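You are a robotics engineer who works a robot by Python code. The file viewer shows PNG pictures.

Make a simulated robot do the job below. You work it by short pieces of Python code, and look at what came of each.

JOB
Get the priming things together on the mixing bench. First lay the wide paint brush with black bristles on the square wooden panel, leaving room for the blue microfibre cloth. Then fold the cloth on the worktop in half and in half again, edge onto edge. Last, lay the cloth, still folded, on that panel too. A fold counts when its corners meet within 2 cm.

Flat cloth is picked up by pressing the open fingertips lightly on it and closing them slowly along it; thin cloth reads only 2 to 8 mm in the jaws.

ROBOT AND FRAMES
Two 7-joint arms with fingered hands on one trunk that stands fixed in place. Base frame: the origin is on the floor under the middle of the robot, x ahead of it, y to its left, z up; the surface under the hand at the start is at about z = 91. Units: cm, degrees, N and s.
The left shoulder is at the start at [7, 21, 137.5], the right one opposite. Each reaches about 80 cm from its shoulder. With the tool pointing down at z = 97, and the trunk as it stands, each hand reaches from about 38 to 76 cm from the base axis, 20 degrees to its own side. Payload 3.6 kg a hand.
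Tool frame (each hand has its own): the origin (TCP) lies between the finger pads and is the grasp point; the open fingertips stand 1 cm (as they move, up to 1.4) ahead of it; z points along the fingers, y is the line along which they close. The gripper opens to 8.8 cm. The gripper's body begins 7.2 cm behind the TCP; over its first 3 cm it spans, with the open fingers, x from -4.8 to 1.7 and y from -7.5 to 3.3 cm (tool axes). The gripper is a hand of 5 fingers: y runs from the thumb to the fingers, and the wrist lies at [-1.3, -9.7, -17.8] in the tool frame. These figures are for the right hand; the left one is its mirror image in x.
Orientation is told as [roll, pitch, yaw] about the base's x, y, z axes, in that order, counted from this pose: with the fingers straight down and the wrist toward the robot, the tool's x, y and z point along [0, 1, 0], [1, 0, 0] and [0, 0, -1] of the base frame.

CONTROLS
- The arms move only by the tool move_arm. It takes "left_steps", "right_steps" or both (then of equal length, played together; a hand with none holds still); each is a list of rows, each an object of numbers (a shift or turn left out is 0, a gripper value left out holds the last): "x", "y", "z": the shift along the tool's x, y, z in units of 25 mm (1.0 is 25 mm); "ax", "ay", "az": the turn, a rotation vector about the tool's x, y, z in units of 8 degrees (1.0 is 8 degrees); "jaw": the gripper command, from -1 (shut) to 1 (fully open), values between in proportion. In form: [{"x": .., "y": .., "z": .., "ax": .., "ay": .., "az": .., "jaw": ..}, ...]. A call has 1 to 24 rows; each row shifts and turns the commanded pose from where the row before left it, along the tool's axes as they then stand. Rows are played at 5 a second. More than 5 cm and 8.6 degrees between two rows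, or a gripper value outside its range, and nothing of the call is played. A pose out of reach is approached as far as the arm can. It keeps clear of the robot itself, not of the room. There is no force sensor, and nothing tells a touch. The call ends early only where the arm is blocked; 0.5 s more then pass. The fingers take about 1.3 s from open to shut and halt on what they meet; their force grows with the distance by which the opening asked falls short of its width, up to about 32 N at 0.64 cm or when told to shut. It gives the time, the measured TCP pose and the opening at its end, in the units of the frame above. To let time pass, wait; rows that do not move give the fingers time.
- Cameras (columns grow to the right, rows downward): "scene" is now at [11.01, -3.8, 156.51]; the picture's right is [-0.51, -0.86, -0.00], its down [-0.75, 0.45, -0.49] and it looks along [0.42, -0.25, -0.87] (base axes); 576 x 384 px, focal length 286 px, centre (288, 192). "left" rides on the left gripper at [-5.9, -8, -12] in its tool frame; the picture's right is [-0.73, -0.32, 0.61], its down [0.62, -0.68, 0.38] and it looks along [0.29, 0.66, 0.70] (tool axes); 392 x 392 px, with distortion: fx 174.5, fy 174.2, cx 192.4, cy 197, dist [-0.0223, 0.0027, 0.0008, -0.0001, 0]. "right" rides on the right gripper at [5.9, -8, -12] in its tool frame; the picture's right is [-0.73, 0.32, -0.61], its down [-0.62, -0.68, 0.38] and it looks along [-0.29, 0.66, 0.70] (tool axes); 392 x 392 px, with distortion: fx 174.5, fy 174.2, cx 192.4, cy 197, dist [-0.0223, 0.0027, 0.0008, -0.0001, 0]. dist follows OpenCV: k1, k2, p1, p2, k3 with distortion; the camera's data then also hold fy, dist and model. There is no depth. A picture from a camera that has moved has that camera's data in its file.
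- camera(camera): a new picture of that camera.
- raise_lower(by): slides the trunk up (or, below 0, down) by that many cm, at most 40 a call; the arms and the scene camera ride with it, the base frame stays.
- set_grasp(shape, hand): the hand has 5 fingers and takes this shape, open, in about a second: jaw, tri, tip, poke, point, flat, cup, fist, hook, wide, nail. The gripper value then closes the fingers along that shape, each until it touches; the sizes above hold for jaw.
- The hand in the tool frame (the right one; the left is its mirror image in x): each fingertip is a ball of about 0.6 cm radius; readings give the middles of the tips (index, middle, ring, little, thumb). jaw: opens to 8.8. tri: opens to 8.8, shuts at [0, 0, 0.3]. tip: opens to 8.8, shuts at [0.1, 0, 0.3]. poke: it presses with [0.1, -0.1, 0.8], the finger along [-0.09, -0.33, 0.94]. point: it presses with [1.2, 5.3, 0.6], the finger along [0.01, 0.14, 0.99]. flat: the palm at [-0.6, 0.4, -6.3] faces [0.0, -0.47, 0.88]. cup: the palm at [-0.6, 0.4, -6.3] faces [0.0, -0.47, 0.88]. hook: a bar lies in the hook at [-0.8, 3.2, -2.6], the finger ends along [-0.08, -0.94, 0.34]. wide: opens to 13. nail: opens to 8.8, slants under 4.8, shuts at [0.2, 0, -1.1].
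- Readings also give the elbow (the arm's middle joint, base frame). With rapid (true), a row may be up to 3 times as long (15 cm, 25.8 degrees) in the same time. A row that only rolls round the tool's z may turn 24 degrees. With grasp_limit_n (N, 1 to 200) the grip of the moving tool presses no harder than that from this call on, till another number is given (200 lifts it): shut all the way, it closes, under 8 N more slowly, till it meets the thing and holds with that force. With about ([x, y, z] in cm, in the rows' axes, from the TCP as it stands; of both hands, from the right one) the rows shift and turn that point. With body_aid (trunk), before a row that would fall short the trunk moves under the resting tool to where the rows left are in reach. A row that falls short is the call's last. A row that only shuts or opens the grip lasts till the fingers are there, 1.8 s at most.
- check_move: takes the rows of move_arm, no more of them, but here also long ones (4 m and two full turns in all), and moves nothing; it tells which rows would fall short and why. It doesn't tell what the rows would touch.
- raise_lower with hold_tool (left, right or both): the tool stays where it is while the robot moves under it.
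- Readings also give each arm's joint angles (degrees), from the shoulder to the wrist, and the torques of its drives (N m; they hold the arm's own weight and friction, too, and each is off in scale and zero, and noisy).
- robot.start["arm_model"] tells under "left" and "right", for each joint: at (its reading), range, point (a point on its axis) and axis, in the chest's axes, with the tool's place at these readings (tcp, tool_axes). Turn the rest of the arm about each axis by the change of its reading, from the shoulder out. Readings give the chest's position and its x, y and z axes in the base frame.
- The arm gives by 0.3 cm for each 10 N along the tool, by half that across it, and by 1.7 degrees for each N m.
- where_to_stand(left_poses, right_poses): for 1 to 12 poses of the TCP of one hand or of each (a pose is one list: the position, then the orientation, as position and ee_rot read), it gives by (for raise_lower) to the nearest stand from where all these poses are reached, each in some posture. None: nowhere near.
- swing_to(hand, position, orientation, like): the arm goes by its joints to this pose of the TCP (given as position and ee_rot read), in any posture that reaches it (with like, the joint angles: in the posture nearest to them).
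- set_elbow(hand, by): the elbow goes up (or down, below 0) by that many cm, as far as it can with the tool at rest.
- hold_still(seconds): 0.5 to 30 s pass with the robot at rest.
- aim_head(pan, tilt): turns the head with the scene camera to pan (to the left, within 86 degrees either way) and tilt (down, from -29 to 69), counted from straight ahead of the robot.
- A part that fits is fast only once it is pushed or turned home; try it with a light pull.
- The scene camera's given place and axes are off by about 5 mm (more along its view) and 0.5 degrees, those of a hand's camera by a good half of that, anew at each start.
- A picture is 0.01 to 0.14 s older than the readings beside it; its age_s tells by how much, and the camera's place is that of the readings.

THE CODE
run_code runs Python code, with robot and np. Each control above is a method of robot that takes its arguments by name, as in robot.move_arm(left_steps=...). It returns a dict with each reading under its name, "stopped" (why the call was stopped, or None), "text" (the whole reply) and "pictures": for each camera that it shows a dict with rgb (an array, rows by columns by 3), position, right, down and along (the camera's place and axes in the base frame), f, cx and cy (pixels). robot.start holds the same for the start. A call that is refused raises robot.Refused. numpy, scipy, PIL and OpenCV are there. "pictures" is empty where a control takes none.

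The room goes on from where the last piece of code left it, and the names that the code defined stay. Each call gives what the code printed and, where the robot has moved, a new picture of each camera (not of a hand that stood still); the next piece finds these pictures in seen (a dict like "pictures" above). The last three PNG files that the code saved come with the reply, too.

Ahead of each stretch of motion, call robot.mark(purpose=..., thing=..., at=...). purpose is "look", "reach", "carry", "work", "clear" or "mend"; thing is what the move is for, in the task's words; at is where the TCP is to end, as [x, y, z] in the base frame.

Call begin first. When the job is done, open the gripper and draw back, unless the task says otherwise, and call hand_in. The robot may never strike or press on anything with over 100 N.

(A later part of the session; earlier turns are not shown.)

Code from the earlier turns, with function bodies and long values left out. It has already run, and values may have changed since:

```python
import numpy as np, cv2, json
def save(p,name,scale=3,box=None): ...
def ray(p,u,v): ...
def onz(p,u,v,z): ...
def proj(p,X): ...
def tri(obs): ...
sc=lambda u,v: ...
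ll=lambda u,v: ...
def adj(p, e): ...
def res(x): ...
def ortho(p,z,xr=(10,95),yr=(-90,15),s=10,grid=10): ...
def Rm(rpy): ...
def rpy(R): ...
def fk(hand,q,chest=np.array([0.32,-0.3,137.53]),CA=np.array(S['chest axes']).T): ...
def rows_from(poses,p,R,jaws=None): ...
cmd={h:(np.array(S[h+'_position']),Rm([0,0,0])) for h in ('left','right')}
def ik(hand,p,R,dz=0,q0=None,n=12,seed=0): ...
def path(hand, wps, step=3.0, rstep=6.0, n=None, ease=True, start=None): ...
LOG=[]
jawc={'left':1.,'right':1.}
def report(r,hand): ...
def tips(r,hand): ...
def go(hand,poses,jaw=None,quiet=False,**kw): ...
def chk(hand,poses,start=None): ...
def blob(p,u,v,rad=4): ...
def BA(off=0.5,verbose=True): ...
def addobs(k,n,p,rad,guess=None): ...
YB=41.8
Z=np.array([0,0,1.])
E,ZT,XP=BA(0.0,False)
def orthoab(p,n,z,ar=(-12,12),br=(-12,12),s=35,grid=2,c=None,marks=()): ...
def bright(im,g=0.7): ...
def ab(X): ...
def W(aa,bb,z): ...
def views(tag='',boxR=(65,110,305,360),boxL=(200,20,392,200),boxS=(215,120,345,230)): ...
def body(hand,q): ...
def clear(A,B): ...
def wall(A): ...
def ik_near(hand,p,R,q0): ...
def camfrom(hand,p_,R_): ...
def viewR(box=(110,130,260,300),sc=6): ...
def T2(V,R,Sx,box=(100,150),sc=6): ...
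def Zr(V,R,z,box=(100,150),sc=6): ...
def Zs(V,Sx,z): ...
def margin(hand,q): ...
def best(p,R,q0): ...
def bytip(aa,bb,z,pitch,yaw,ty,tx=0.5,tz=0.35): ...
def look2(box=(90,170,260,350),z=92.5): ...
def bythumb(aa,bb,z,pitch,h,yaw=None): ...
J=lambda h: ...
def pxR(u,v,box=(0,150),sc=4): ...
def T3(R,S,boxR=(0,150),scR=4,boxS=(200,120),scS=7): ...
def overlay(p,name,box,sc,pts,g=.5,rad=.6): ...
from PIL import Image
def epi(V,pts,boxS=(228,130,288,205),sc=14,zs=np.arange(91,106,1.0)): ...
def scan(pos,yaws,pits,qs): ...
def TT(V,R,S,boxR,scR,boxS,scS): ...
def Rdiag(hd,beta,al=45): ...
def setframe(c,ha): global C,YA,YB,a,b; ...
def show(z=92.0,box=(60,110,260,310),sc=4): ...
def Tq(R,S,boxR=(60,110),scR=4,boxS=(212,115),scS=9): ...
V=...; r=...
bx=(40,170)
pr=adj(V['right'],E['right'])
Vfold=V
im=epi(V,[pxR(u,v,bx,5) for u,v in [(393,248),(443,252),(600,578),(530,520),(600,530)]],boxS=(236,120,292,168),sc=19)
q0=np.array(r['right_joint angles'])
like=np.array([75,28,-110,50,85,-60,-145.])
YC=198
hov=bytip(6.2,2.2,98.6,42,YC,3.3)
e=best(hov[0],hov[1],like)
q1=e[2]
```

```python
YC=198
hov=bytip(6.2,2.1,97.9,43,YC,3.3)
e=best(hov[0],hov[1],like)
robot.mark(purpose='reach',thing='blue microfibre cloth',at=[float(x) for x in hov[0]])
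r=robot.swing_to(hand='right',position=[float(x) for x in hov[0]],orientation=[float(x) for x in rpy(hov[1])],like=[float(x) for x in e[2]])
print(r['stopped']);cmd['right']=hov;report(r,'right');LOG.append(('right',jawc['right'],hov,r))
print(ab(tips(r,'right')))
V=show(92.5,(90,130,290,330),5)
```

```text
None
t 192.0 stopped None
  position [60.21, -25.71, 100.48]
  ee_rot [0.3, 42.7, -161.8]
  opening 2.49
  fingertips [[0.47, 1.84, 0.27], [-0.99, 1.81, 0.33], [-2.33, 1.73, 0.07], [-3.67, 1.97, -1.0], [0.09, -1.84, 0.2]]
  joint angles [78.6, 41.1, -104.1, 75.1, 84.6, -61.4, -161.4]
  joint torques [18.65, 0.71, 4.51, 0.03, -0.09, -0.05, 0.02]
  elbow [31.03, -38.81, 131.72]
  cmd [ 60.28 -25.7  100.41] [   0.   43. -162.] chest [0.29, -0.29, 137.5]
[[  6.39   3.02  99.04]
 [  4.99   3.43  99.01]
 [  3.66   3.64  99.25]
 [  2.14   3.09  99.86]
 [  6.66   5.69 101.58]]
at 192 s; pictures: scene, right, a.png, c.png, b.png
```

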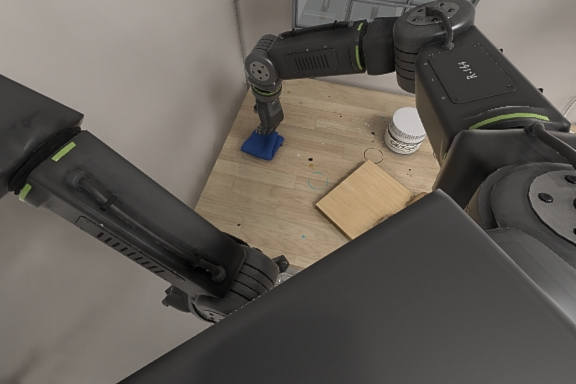

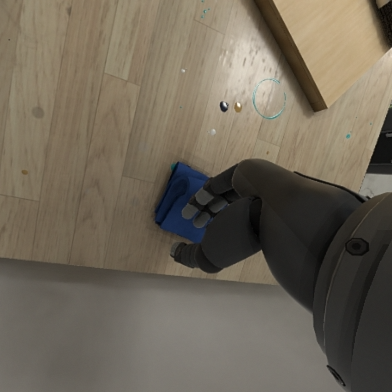

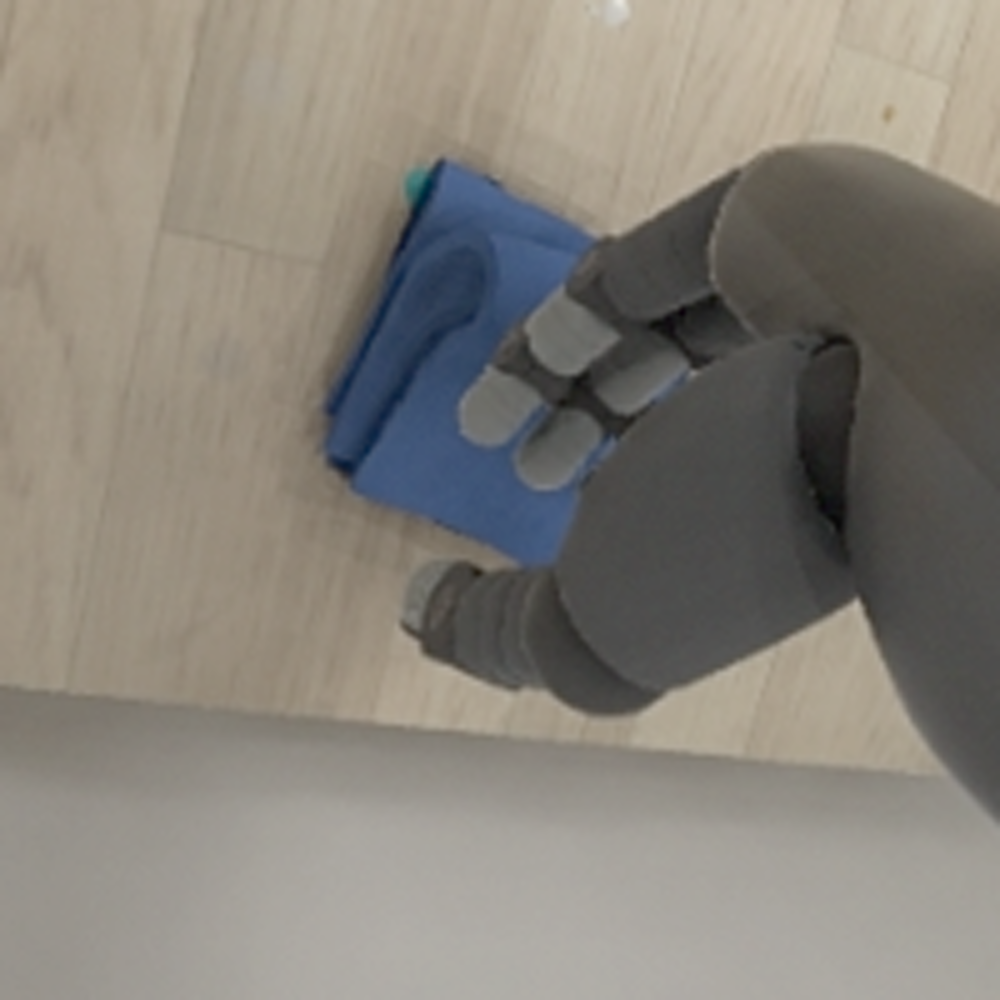

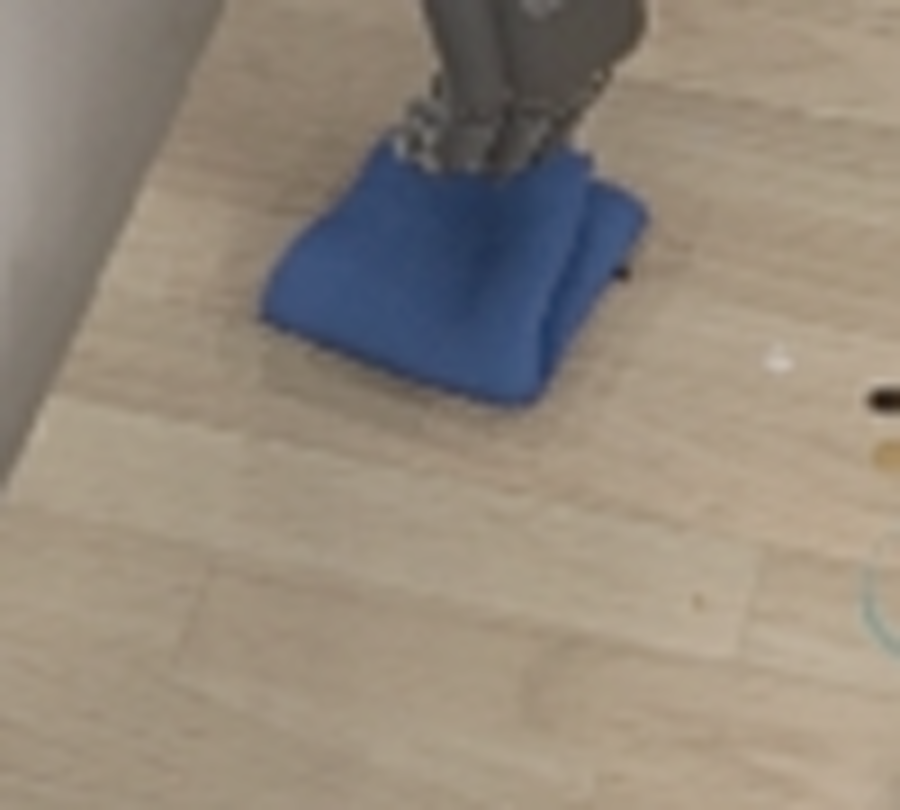

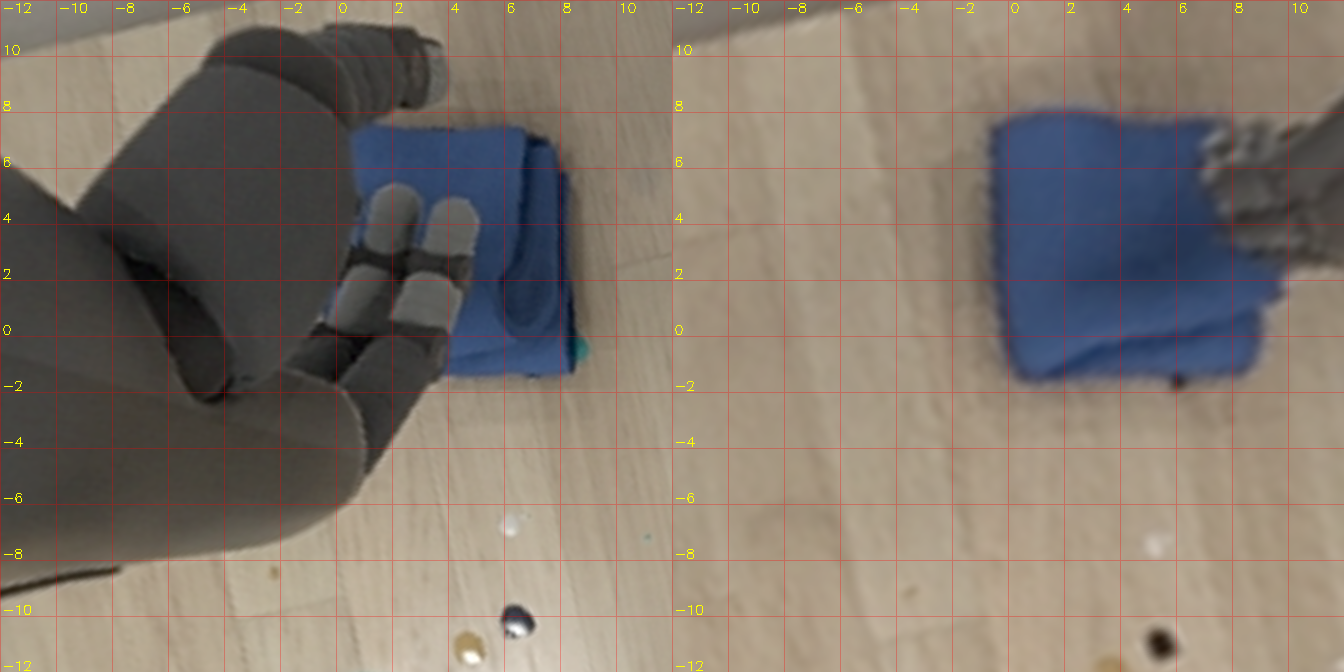

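```python
def HH(V1,p1,b1,s1,V2,p2,b2,s2):
    X,e=tri([(adj(V1['right'],E['right']),*pxR(*p1,b1,s1)),(adj(V2['right'],E['right']),*pxR(*p2,b2,s2))]);return ab(X).tolist(),round(float(e[0]),2)
b1=(40,170);b2=(90,130)
print('cam',ab(V['right']['position']))
for nm,p1,p2 in [('D',(393,248),(353,489)),('A',(443,252),(327,455)),('B',(479,274),(325,412)),('C?',(409,231),(345,473)),('mouth outer',(598,578),(480,232)),('mouth top',(535,522),(495,290)),('lower end',(639,540),(443,158))]:
    print(nm,HH(Vfold,p1,b1,5,V,p2,b2,5))
save(bright(V['right']['rgb'],.42),'a.png',12,(145,155,215,240))
```

```text
cam [ 11.37   0.69 114.72]
D ([6.91, 7.19, 93.47], 0.12)
A ([7.78, 6.67, 93.22], 0.04)
B ([8.24, 5.83, 92.64], 0.05)
C? ([7.26, 7.22, 92.72], 0.28)
mouth outer ([7.2, -0.07, 95.33], 0.09)
mouth top ([6.45, 1.16, 94.78], 0.28)
lower end ([8.43, -1.31, 92.62], 0.01)
at 192 s; pictures: a.png
```

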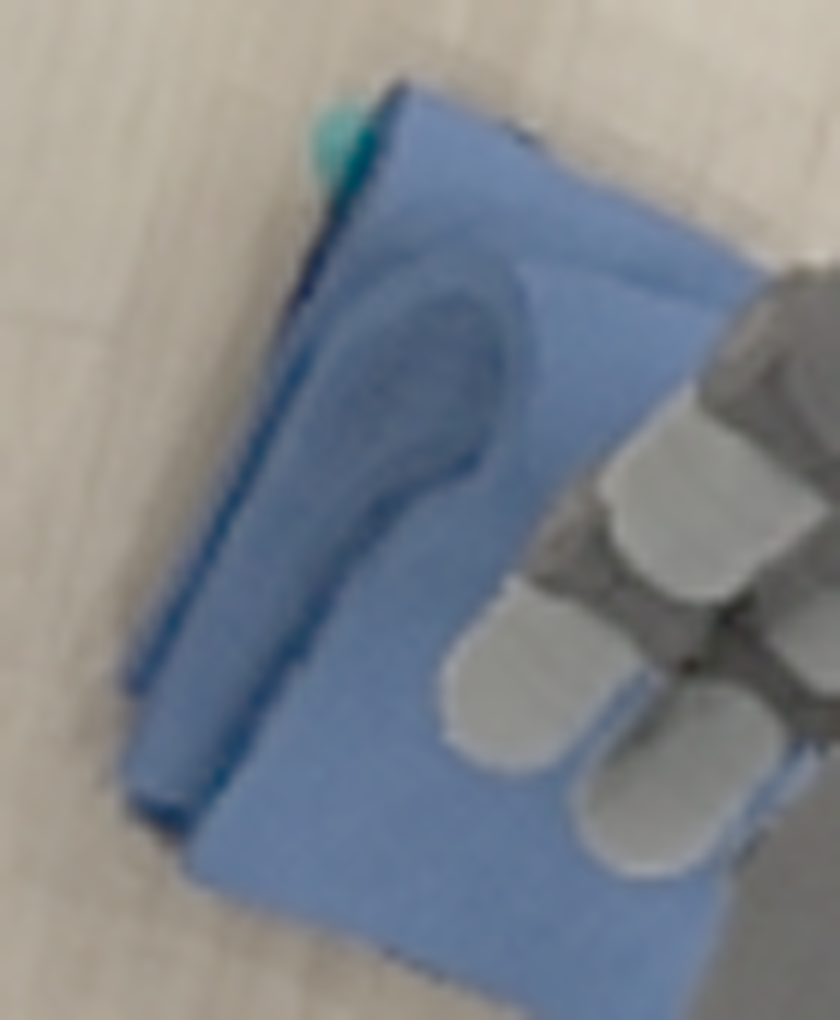

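```python
end=bytip(5.85,0.45,95.5,43,YC,1.84,0.47,0.27)
robot.mark(purpose='work',thing='blue microfibre cloth',at=[float(x) for x in end[0]])
P1=path('right',[bytip(5.7,1.9,96.9,43,YC,1.84,0.47,0.27),bytip(5.6,1.7,95.7,43,YC,1.84,0.47,0.27)],n=5)
P2=path('right',[end],n=4,ease=False,start=P1[-1])
o=chk('right',P1+P2)
if o['text'].startswith('every row'):
    r=go('right',P1+P2)
    print(ab(tips(r,'right')))
    V=show(92.9,(110,140,260,290),6)
```

```text
every row is in reach
right fingertips at the last pose, as now bent (base frame): [[56.9, -27.5, 95.5], [56.4, -26.0, 95.5], [55.9, -24.8, 95.7], [54.6, -23.9, 96.3], [59.1, -26.2, 98.1]]
t 194.2 stopped None
  position [57.6, -26.58, 97.04]
  ee_rot [0.1, 42.8, -162.0]
  opening 2.49
  fingertips [[0.47, 1.84, 0.27], [-0.99, 1.81, 0.33], [-2.33, 1.73, 0.07], [-3.67, 1.97, -1.0], [0.09, -1.84, 0.2]]
  joint angles [74.8, 43.6, -105.2, 78.4, 80.9, -57.3, -158.8]
  joint torques [16.38, 1.05, 4.2, 0.21, -0.12, 0.02, -0.09]
  elbow [30.2, -40.35, 130.55]
  cmd [ 57.74 -26.62  96.95] [   0.   43. -162.] chest [0.27, -0.3, 137.5]
[[ 5.74  0.34 95.59]
 [ 4.34  0.76 95.57]
 [ 3.01  0.97 95.81]
 [ 1.49  0.42 96.43]
 [ 6.02  3.01 98.14]]
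at 194 s; pictures: scene, right, a.png, c.png, b.png
```

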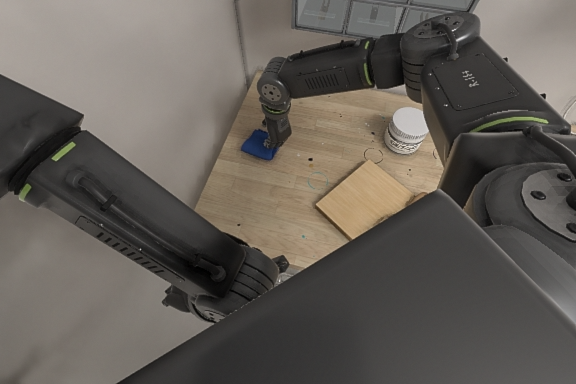

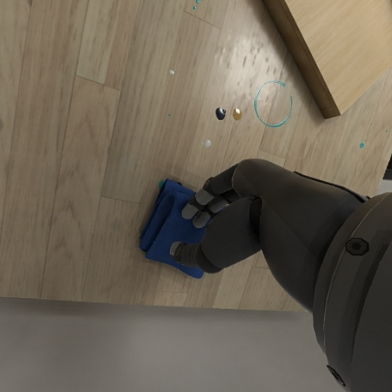

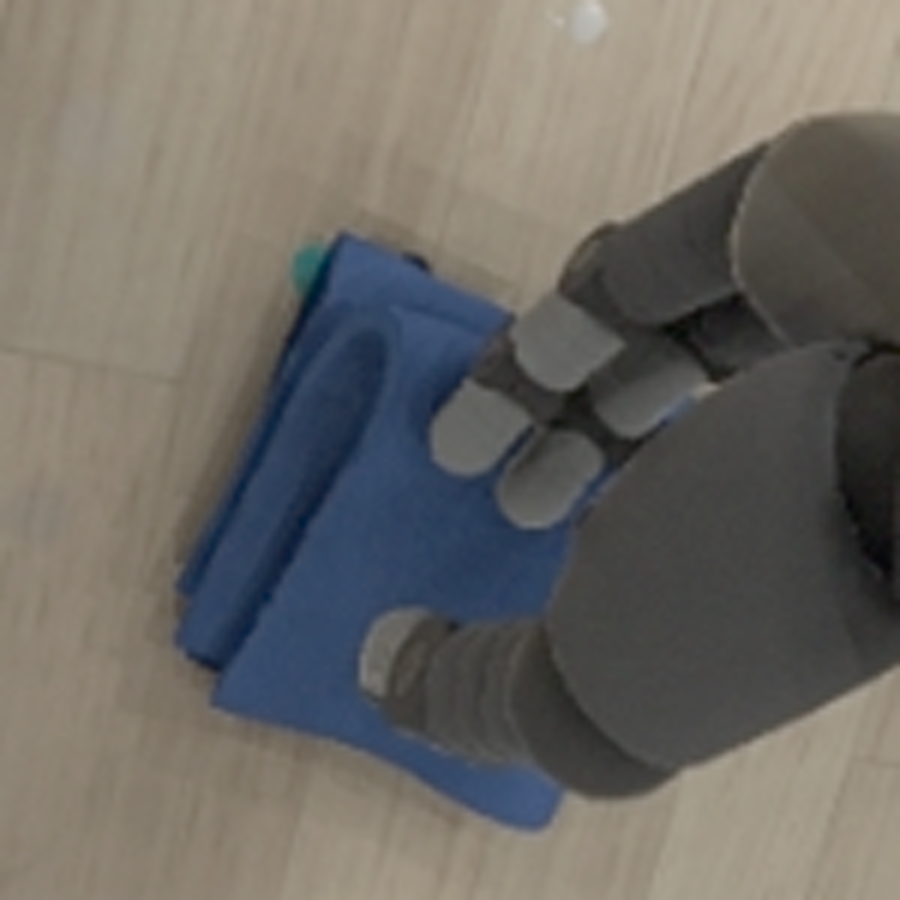

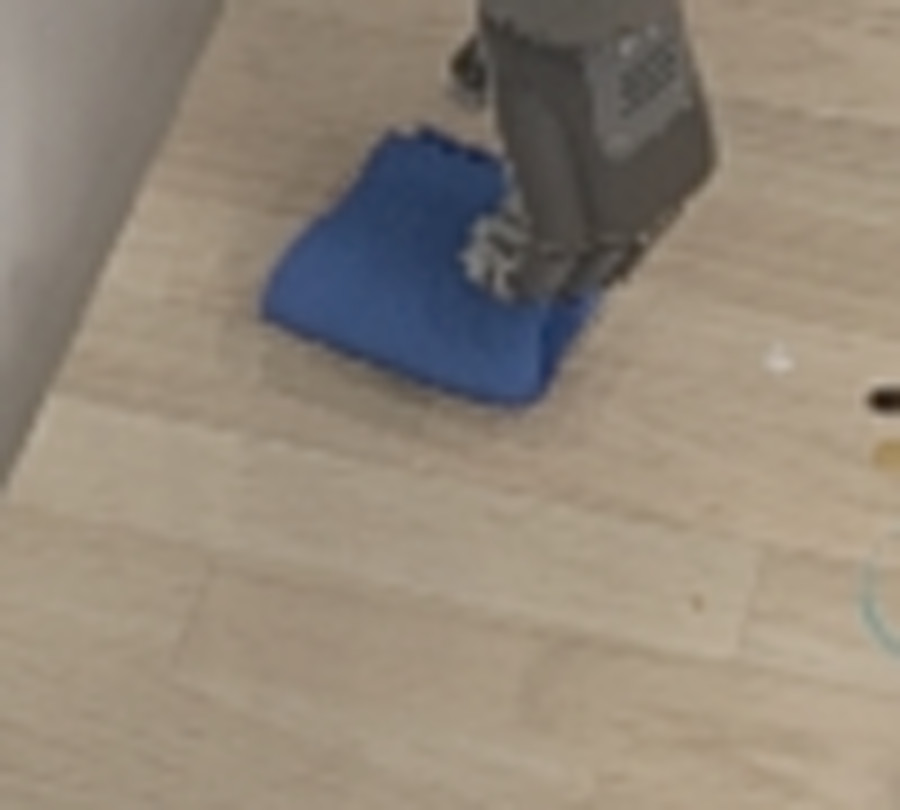

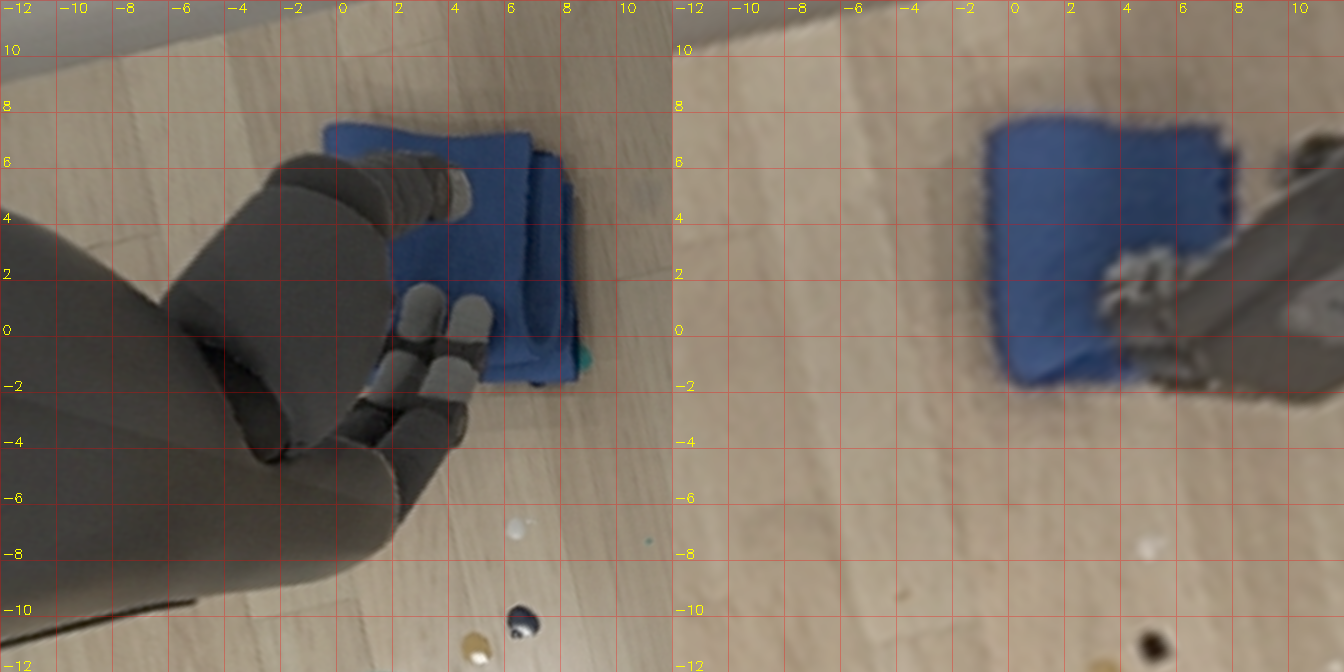

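```python
def corners(V,pts,bx,sc,zs={'D':93.45,'A':93.15,'B':92.55,'C':91.7,'low':92.6}):
    pr=adj(V['right'],E['right']);o={k:ab(onz(pr,*pxR(*uv,bx,sc),zs[k])) for k,uv in pts.items()}
    print({k:v[:2].tolist() for k,v in o.items()},{k+l:round(float(np.linalg.norm((o[k]-o[l])[:2])),2) for k,l in ('BD','AD','AB','CD','BC','AC') if k in o and l in o});return o
corners(V,{'D':(211,709),'A':(174,642),'B':(176,591),'low':(343,231)},(110,140),6)
end=bytip(5.95,-0.4,95.35,43,YC,1.84,0.47,0.27)
robot.mark(purpose='work',thing='blue microfibre cloth',at=[float(x) for x in end[0]])
P2=path('right',[end],n=3,ease=False)
r=go('right',P2)
print(ab(tips(r,'right')))
V=show(92.9,(110,140,260,290),6)
```

```text
{'D': [6.96, 7.05], 'A': [8.04, 6.26], 'B': [8.34, 5.62], 'low': [8.55, -1.6]} {'BD': 1.99, 'AD': 1.34, 'AB': 0.71}
t 195.3 stopped None
  position [57.1, -27.22, 96.93]
  ee_rot [0.1, 42.8, -162.1]
  opening 2.49
  fingertips [[0.47, 1.84, 0.27], [-0.99, 1.81, 0.33], [-2.33, 1.73, 0.07], [-3.67, 1.97, -1.0], [0.09, -1.84, 0.2]]
  joint angles [74.6, 45.2, -105.3, 79.7, 80.4, -57.0, -158.9]
  joint torques [16.29, 0.53, 4.25, -0.18, 0.02, -0.01, -0.06]
  elbow [29.6, -40.68, 130.54]
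  cmd [ 57.07 -27.15  96.8 ] [   0.   43. -162.] chest [0.26, -0.31, 137.5]
[[ 6.02 -0.42 95.48]
 [ 4.62 -0.   95.46]
 [ 3.29  0.21 95.7 ]
 [ 1.77 -0.33 96.32]
 [ 6.3   2.25 98.03]]
at 195 s; pictures: scene, right, a.png, c.png, b.png
```

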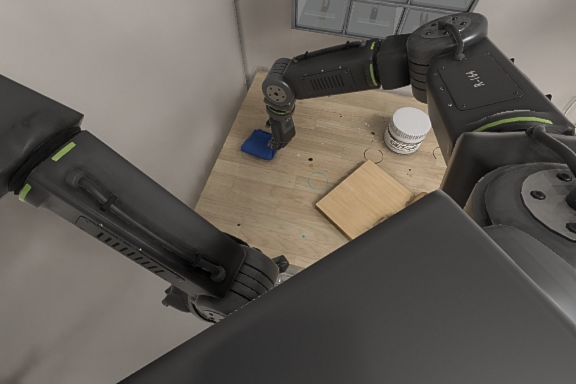

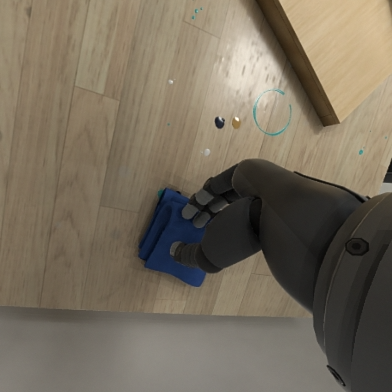

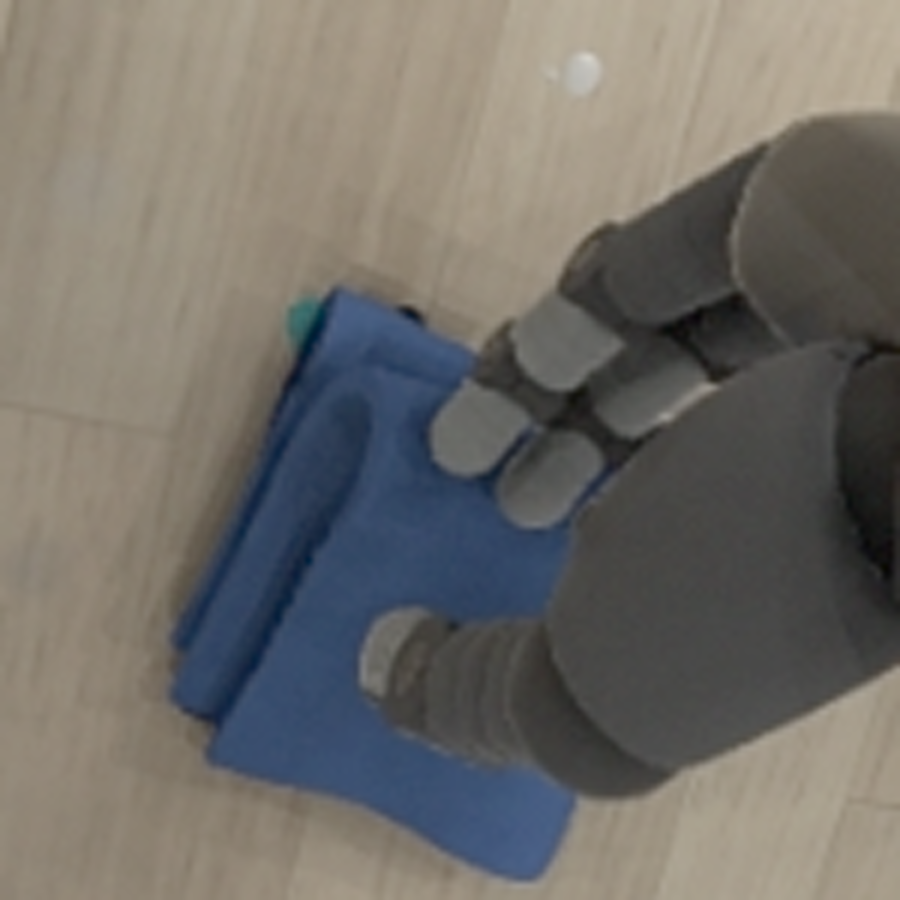

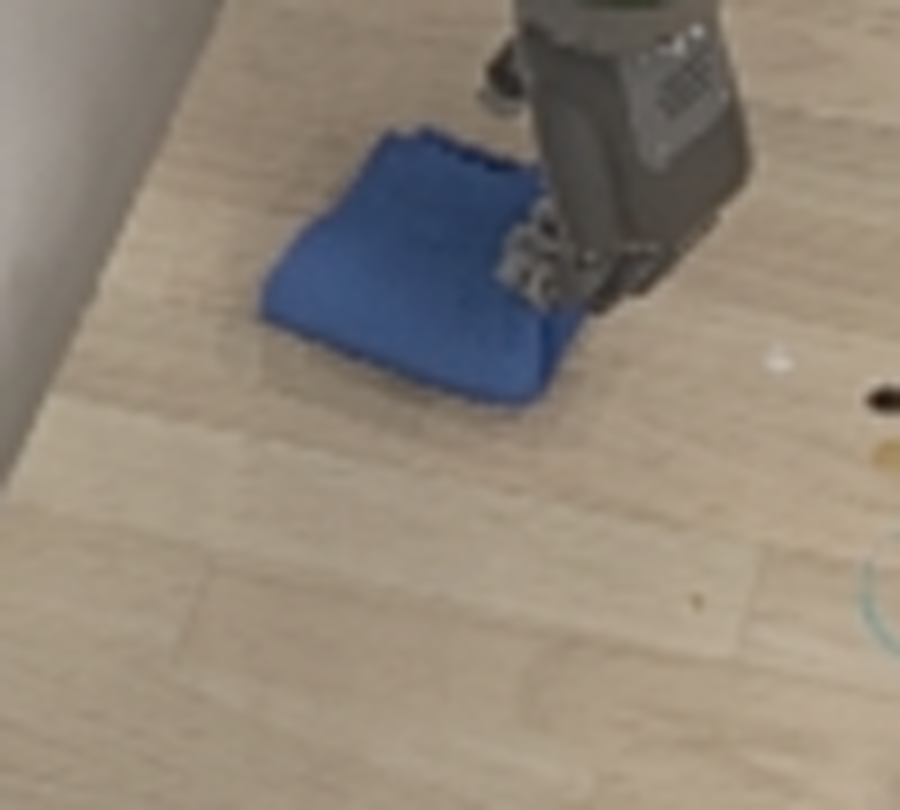

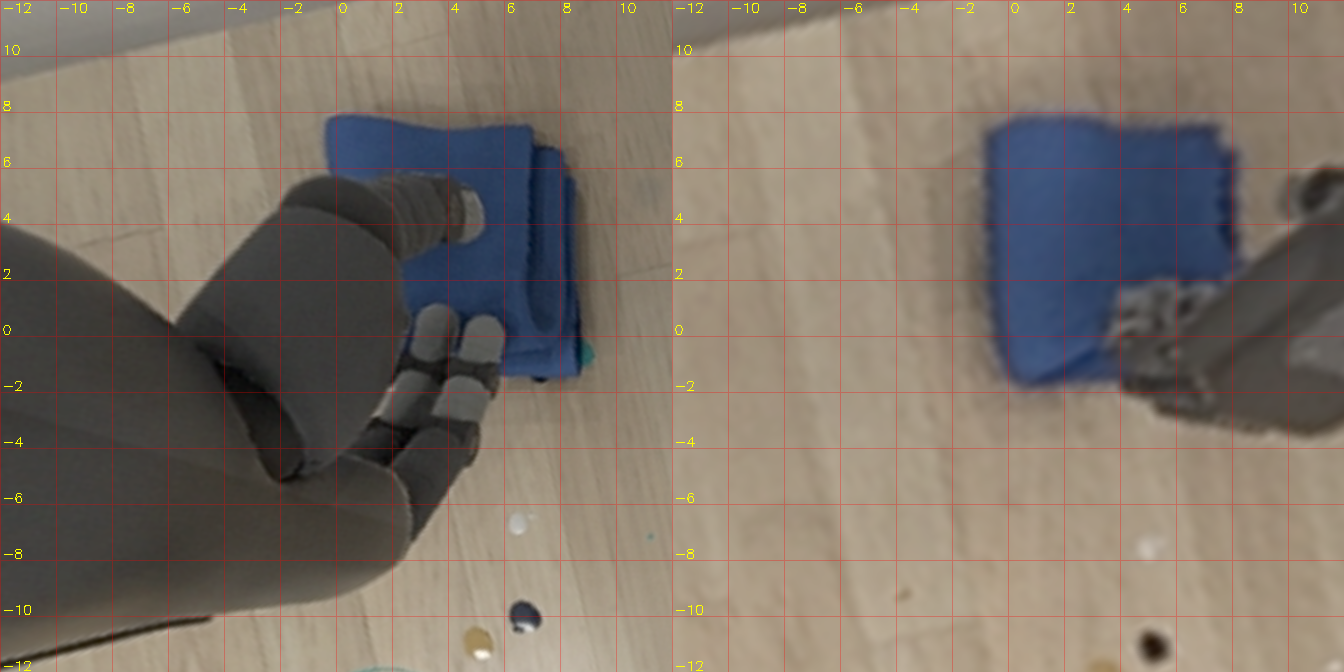

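```python
YC=200
end=bytip(5.8,0.15,94.1,43,YC,0.85,0.5,0.3)
robot.mark(purpose='reach',thing='blue microfibre cloth',at=[float(x) for x in end[0]])
P1=path('right',[bytip(5.9,-1.15,95.1,43,YC,1.84,0.47,0.27),bytip(5.8,-1.25,94.15,43,YC,1.84,0.47,0.27)],n=4)
hs=[1.65,1.45,1.25,1.05,0.9,0.85]
P2=[bytip(5.8,-1.25+1.4*(1.84-h)/0.99,94.15,43,YC,h,0.5,0.3) for h in hs]
jw=[None]*4+[J(h) for h in hs[:4]]+[-0.92,-1]
o=chk('right',P1+P2)
if o['text'].startswith('every row'):
    r=go('right',P1+P2,jaw=jw)
    print(ab(tips(r,'right')))
    V=show(92.9,(110,150,260,300),6)
```

```text
every row is in reach
right fingertips at the last pose, as now bent (base frame): [[55.8, -27.8, 93.5], [55.3, -26.4, 93.5], [54.8, -25.2, 93.7], [53.5, -24.3, 94.3], [58.1, -26.5, 96.1]]
t 197.8 stopped None
  position [56.78, -26.97, 94.98]
  ee_rot [-0.1, 42.8, -160.0]
  opening 0.0
  fingertips [[0.57, 0.26, 0.44], [-0.89, 0.12, 0.37], [-2.33, -0.11, 0.01], [-3.54, 0.01, -1.04], [-0.01, -0.53, 0.21]]
  joint angles [72.3, 44.1, -105.3, 78.0, 79.9, -54.9, -161.2]
  joint torques [16.85, 1.46, 4.11, 0.33, -0.09, 0.0, -0.01]
  elbow [29.72, -40.28, 129.28]
  cmd [ 56.72 -26.93  94.95] [   0.   43. -160.] chest [0.27, -0.3, 137.5]
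[[ 6.04  0.68 94.48]
 [ 4.63  1.03 94.63]
 [ 3.2   1.26 95.05]
 [ 1.86  0.72 95.74]
 [ 5.57  1.21 95.19]]
at 198 s; pictures: scene, right, a.png, c.png, b.png
```

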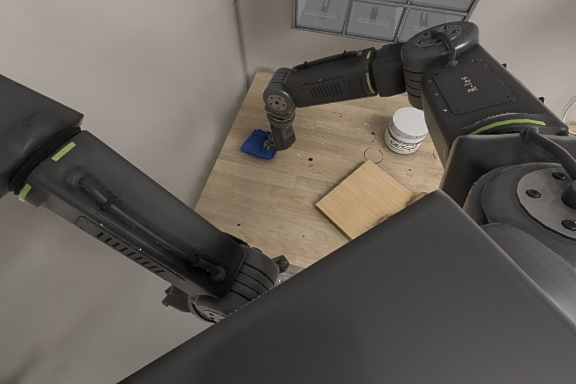

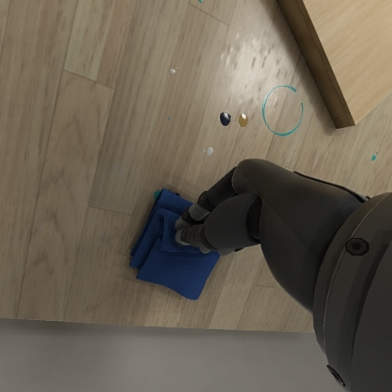

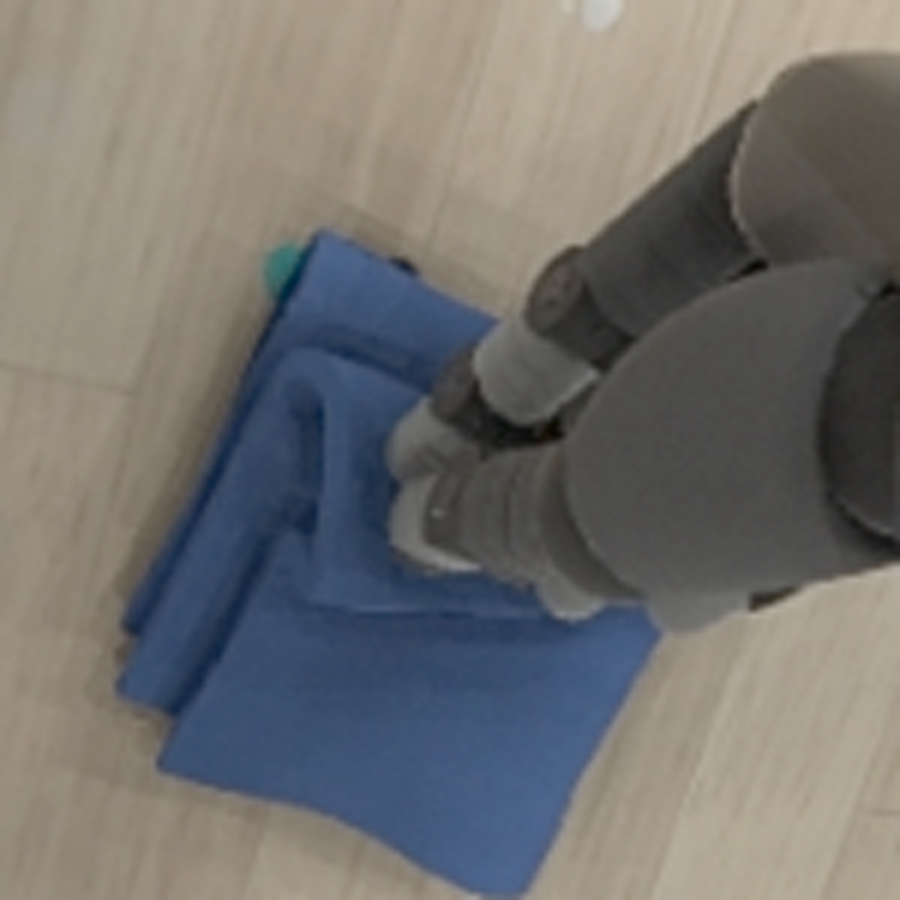

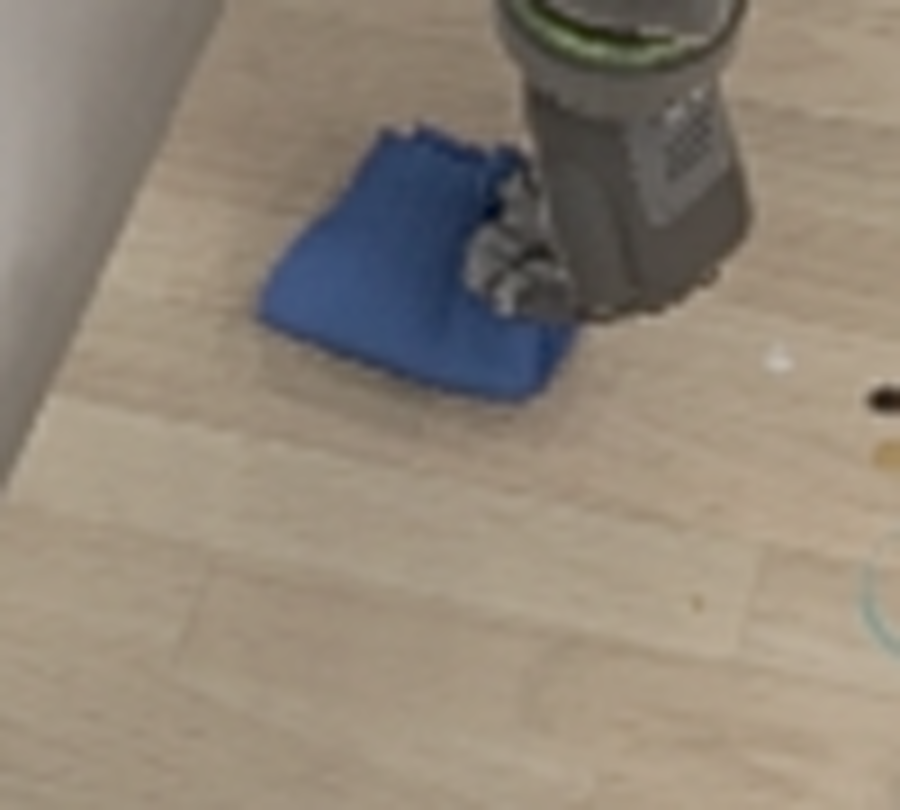

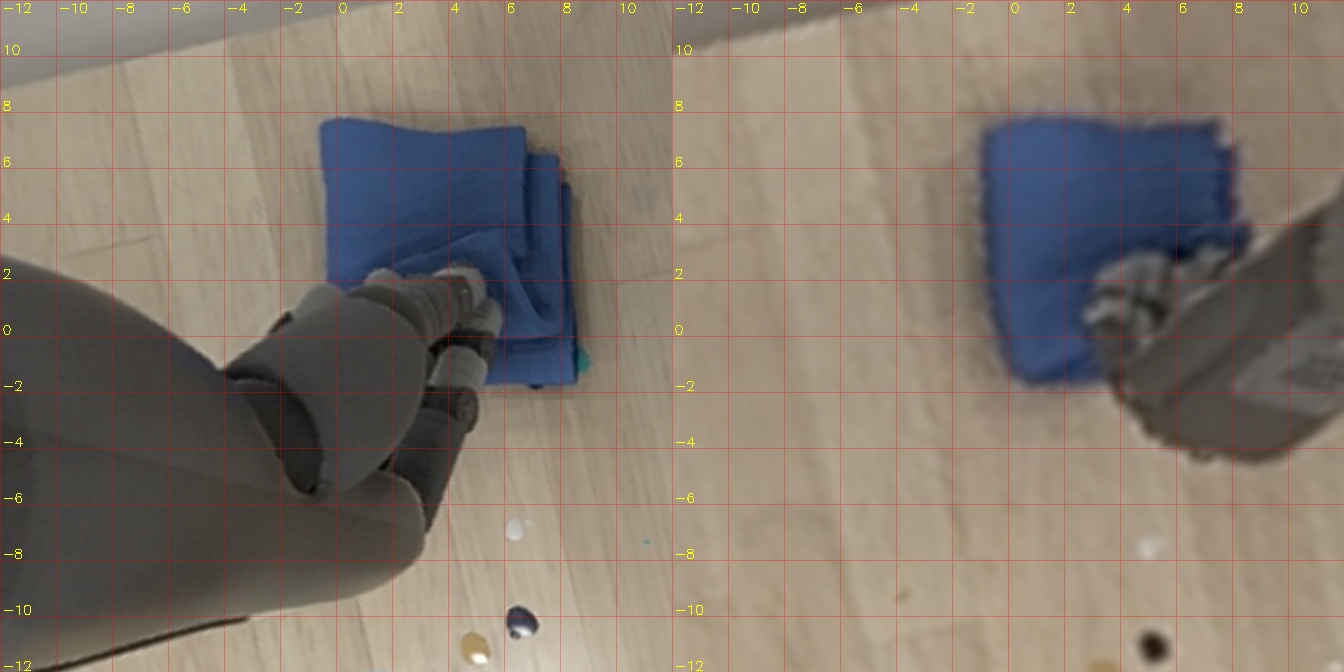

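```python
corners(V,{'D':(157,769),'A':(116,691),'B':(120,626),'low':(323,227)},(110,150),6)
q0=np.array(r['right_joint angles'])
for yaw in (170,178,186,194):
    out=[]
    for roll,pit in [(0,8),(0,15),(-10,8),(-10,15),(10,8)]:
        e=best(W(5,1,94.7),Rm([roll,pit,yaw]),q0);out.append((roll,pit,float(e[0]),e[1],e[2][4:].astype(int).tolist()))
    print(yaw,out)
```

```text
{'D': [6.81, 7.13], 'A': [7.94, 6.31], 'B': [8.29, 5.6], 'low': [8.5, -1.72]} {'BD': 2.13, 'AD': 1.4, 'AB': 0.79}
170 [(0, 8, 1.65, 0, [150, -81, -169]), (0, 15, 0.0, 0, [124, -81, -164]), (-10, 8, 1.84, 0, [135, -81, -172]), (-10, 15, 0.03, 0, [122, -81, -172]), (10, 8, 2.13, 0, [142, -81, -160])]
178 [(0, 8, 1.73, 0, [140, -81, -172]), (0, 15, 0.0, 0, [122, -81, -170]), (-10, 8, 2.56, 0, [123, -81, -172]), (-10, 15, 0.89, 0, [111, -81, -172]), (10, 8, 1.83, 0, [138, -81, -165])]
186 [(0, 8, 2.05, 0, [124, -81, -172]), (0, 15, 0.27, 0, [112, -81, -172]), (-10, 8, 3.4, 0, [114, -81, -172]), (-10, 15, 1.92, 0, [103, -81, -172]), (10, 8, 1.45, 0, [135, -81, -170])]
194 [(0, 8, 2.54, 0, [112, -81, -172]), (0, 15, 0.97, 0, [101, -81, -172]), (-10, 8, 4.33, 0, [106, -81, -172]), (-10, 15, 3.07, 0, [97, -81, -172]), (10, 8, 1.23, 0, [124, -81, -172])]
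at 198 s; pictures: none, as the robot has not moved
```

```python
for dz in (0,6,10):
  for yaw in (182,188,194,200):
    out=[]
    for pit in (8,12,16,20,24,28):
        e=best(W(5,1,94.7-dz),Rm([0,pit,yaw]),q0);out.append((pit,float(e[0]),e[1]))
    print(dz,yaw,out)
print(r['trunk travel left (down, up)'])
for yaw in (100,122,140):
    print(yaw,[(pit,)+(lambda e:(float(e[0]),e[1],e[2][4:].astype(int).tolist()))(best(W(6,2,94.5),Rm([0,pit,yaw]),np.array([75,30,-110,60,110,-60,-90.]))) for pit in (-20,-10,0,10)])
```

```text
0 182 [(8, 1.87, 0), (12, 0.8, 0), (16, 0.0, 2), (20, 0.0, 7), (24, 0.0, 11), (28, 0.0, 14)]
0 188 [(8, 2.16, 0), (12, 1.15, 0), (16, 0.19, 0), (20, 0.0, 3), (24, 0.0, 8), (28, 0.0, 12)]
0 194 [(8, 2.54, 0), (12, 1.62, 0), (16, 0.77, 0), (20, 0.01, 0), (24, 0.0, 3), (28, 0.0, 6)]
0 200 [(8, 2.99, 0), (12, 2.18, 0), (16, 1.46, 0), (20, 0.83, 0), (24, 0.26, 0), (28, 0.0, 1)]
6 182 [(8, 3.24, 0), (12, 2.26, 0), (16, 1.32, 0), (20, 0.4, 0), (24, 0.0, 4), (28, 0.0, 10)]
6 188 [(8, 3.47, 0), (12, 2.55, 0), (16, 1.67, 0), (20, 0.83, 0), (24, 0.02, 0), (28, 0.0, 5)]
6 194 [(8, 3.79, 0), (12, 2.96, 0), (16, 2.15, 0), (20, 1.39, 0), (24, 0.68, 0), (28, 0.01, 0)]
6 200 [(8, 4.2, 0), (12, 3.44, 0), (16, 2.72, 0), (20, 2.04, 0), (24, 1.41, 0), (28, 0.83, 0)]
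10 182 [(8, 4.6, 0), (12, 3.65, 0), (16, 2.72, 0), (20, 1.81, 0), (24, 0.91, 0), (28, 0.04, 0)]
10 188 [(8, 4.77, 0), (12, 3.87, 0), (16, 2.98, 0), (20, 2.12, 0), (24, 1.29, 0), (28, 0.5, 0)]
10 194 [(8, 5.03, 0), (12, 4.18, 0), (16, 3.35, 0), (20, 2.56, 0), (24, 1.81, 0), (28, 1.1, 0)]
10 200 [(8, 5.34, 0), (12, 4.55, 0), (16, 3.8, 0), (20, 3.08, 0), (24, 2.41, 0), (28, 1.78, 0)]
[-91.1, 2.9]
100 [(-20, 3.97, 0, [164, -81, -128]), (-10, 2.38, 0, [156, -81, -126]), (0, 0.96, 2, [131, -79, -120]), (10, 0.0, 10, [124, -71, -110])]
122 [(-20, 7.03, 0, [164, -81, -139]), (-10, 4.82, 0, [164, -81, -139]), (0, 2.75, 0, [164, -81, -138]), (10, 0.88, 1, [136, -80, -134])]
140 [(-20, 8.99, 0, [164, -81, -150]), (-10, 6.39, 0, [164, -81, -150]), (0, 3.88, 0, [164, -81, -150]), (10, 1.52, 0, [163, -81, -150])]
at 198 s; pictures: none, as the robot has not moved
```

```python
for dz in (-6,-10,-14):
  for yaw in (182,190,198):
    out=[]
    for pit in (0,4,8,12,16):
        e=best(W(5,1,94.7-dz),Rm([0,pit,yaw]),q0);out.append((pit,float(e[0]),e[1]))
    print(dz,yaw,out,e[2],e[3])
  print([ (nm,)+(lambda e:(float(e[0]),e[1]))(best(p-Z*dz,R,q0)) for nm,(p,R) in [('grasp',bytip(5,0.3,91.8,45,200,1.1)),('edge',(np.array([40,-35,96.]),Rm([0,45,185]))),('panel',(np.array([29,-38.5,94.8]),Rm([0,45,180]))),('out',(np.array([26,-39,97]),Rm([0,20,180])))]])
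print(r['left_position'],r['left_elbow'])
```

```text
-6 182 [(0, 3.73, 0), (4, 2.49, 0), (8, 1.27, 0), (12, 0.14, 0), (16, 0.0, 1)] [  87.   23. -128.   49.  122.  -80. -165.] [ 36. -31. 134.]
-6 190 [(0, 3.87, 0), (4, 2.78, 0), (8, 1.71, 0), (12, 0.67, 0), (16, 0.0, 1)] [  87.   23. -128.   51.  119.  -80. -170.] [ 36. -31. 134.]
-6 198 [(0, 4.26, 0), (4, 3.26, 0), (8, 2.3, 0), (12, 1.39, 0), (16, 0.54, 0)] [  86.   26. -121.   56.  109.  -81. -172.] [ 36. -32. 134.]
[('grasp', 0.0, 15), ('edge', 0.0, 21), ('panel', 0.0, 10), ('out', 0.0, 7)]
-10 182 [(0, 3.98, 0), (4, 2.71, 0), (8, 1.45, 0), (12, 0.2, 0), (16, 0.0, 0)] [  94.   25. -131.   55.  125.  -81. -163.] [ 36. -32. 138.]
-10 190 [(0, 3.98, 0), (4, 2.78, 0), (8, 1.67, 0), (12, 0.6, 0), (16, 0.0, 0)] [  94.   25. -132.   56.  123.  -81. -169.] [ 36. -32. 138.]
-10 198 [(0, 4.27, 0), (4, 3.25, 0), (8, 2.26, 0), (12, 1.32, 0), (16, 0.43, 0)] [  94.   27. -128.   60.  116.  -81. -172.] [ 36. -33. 138.]
[('grasp', 0.0, 15), ('edge', 0.0, 16), ('panel', 0.0, 5), ('out', 0.0, 12)]
-14 182 [(0, 4.45, 0), (4, 3.18, 0), (8, 1.91, 0), (12, 0.64, 0), (16, 0.0, 0)] [ 102.   24. -138.   59.  132.  -81. -164.] [ 36. -32. 141.]
-14 190 [(0, 4.44, 0), (4, 3.17, 0), (8, 1.92, 0), (12, 0.77, 0), (16, 0.0, 0)] [ 102.   24. -139.   60.  129.  -81. -170.] [ 36. -32. 141.]
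-14 198 [(0, 4.55, 0), (4, 3.46, 0), (8, 2.45, 0), (12, 1.48, 0), (16, 0.55, 0)] [ 102.   27. -134.   65.  122.  -81. -172.] [ 35. -33. 141.]
[('grasp', 0.0, 16), ('edge', 0.0, 10), ('panel', 0.0, 1), ('out', 0.0, 9)]
[22.58, 3.95, 106.38] [35.24, 11.1, 144.68]
at 198 s; pictures: none, as the robot has not moved
```

```python
end=bytip(5.6,-1.6,98.0,40,196,2.0,0.5,0.3)
robot.mark(purpose='mend',thing='blue microfibre cloth',at=[float(x) for x in end[0]])
P=path('right',[bytip(5.95,-0.5,94.45,43,YC,0.5,0.5,0.35),bytip(5.85,-1.6,94.7,43,YC,0.6,0.5,0.35),end],step=0.7)
print(len(P));o=chk('right',P)
if o['text'].startswith('every row'):
    n=len(P);jw=[None]*(n-4)+[-0.8,-0.6,-0.35,-0.1]
    r=go('right',P,jaw=jw)
    print(ab(tips(r,'right')))
    V=show(92.9,(110,170,260,320),6)
```

```text
12
every row is in reach
right fingertips at the last pose, as now bent (base frame): [[56.3, -28.0, 99.2], [56.0, -26.4, 99.2], [55.6, -25.2, 99.7], [54.5, -24.3, 100.3], [56.7, -27.3, 99.5]]
t 201.0 stopped None
  position [56.18, -27.39, 99.51]
  ee_rot [0.0, 40.0, -164.0]
  opening 3.62
  fingertips [[0.5, 2.53, 0.26], [-0.85, 2.59, 0.38], [-2.31, 2.41, -0.05], [-3.62, 2.68, -0.94], [0.0, -2.56, 0.24]]
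  joint angles [78.1, 47.1, -105.3, 83.7, 82.5, -62.5, -156.3]
  joint torques [16.86, 0.49, 4.75, -0.07, -0.09, -0.07, -0.05]
  elbow [29.34, -41.62, 132.1]
  cmd [ 56.06 -27.45  99.52] [   0.   40. -164.] chest [0.28, -0.3, 137.52]
[[  5.5   -1.88  97.68]
 [  4.21  -1.48  97.55]
 [  2.77  -1.21  98.  ]
 [  1.29  -1.6   98.51]
 [  6.09   1.99 100.97]]
at 201 s; pictures: scene, right, a.png, c.png, b.png
```

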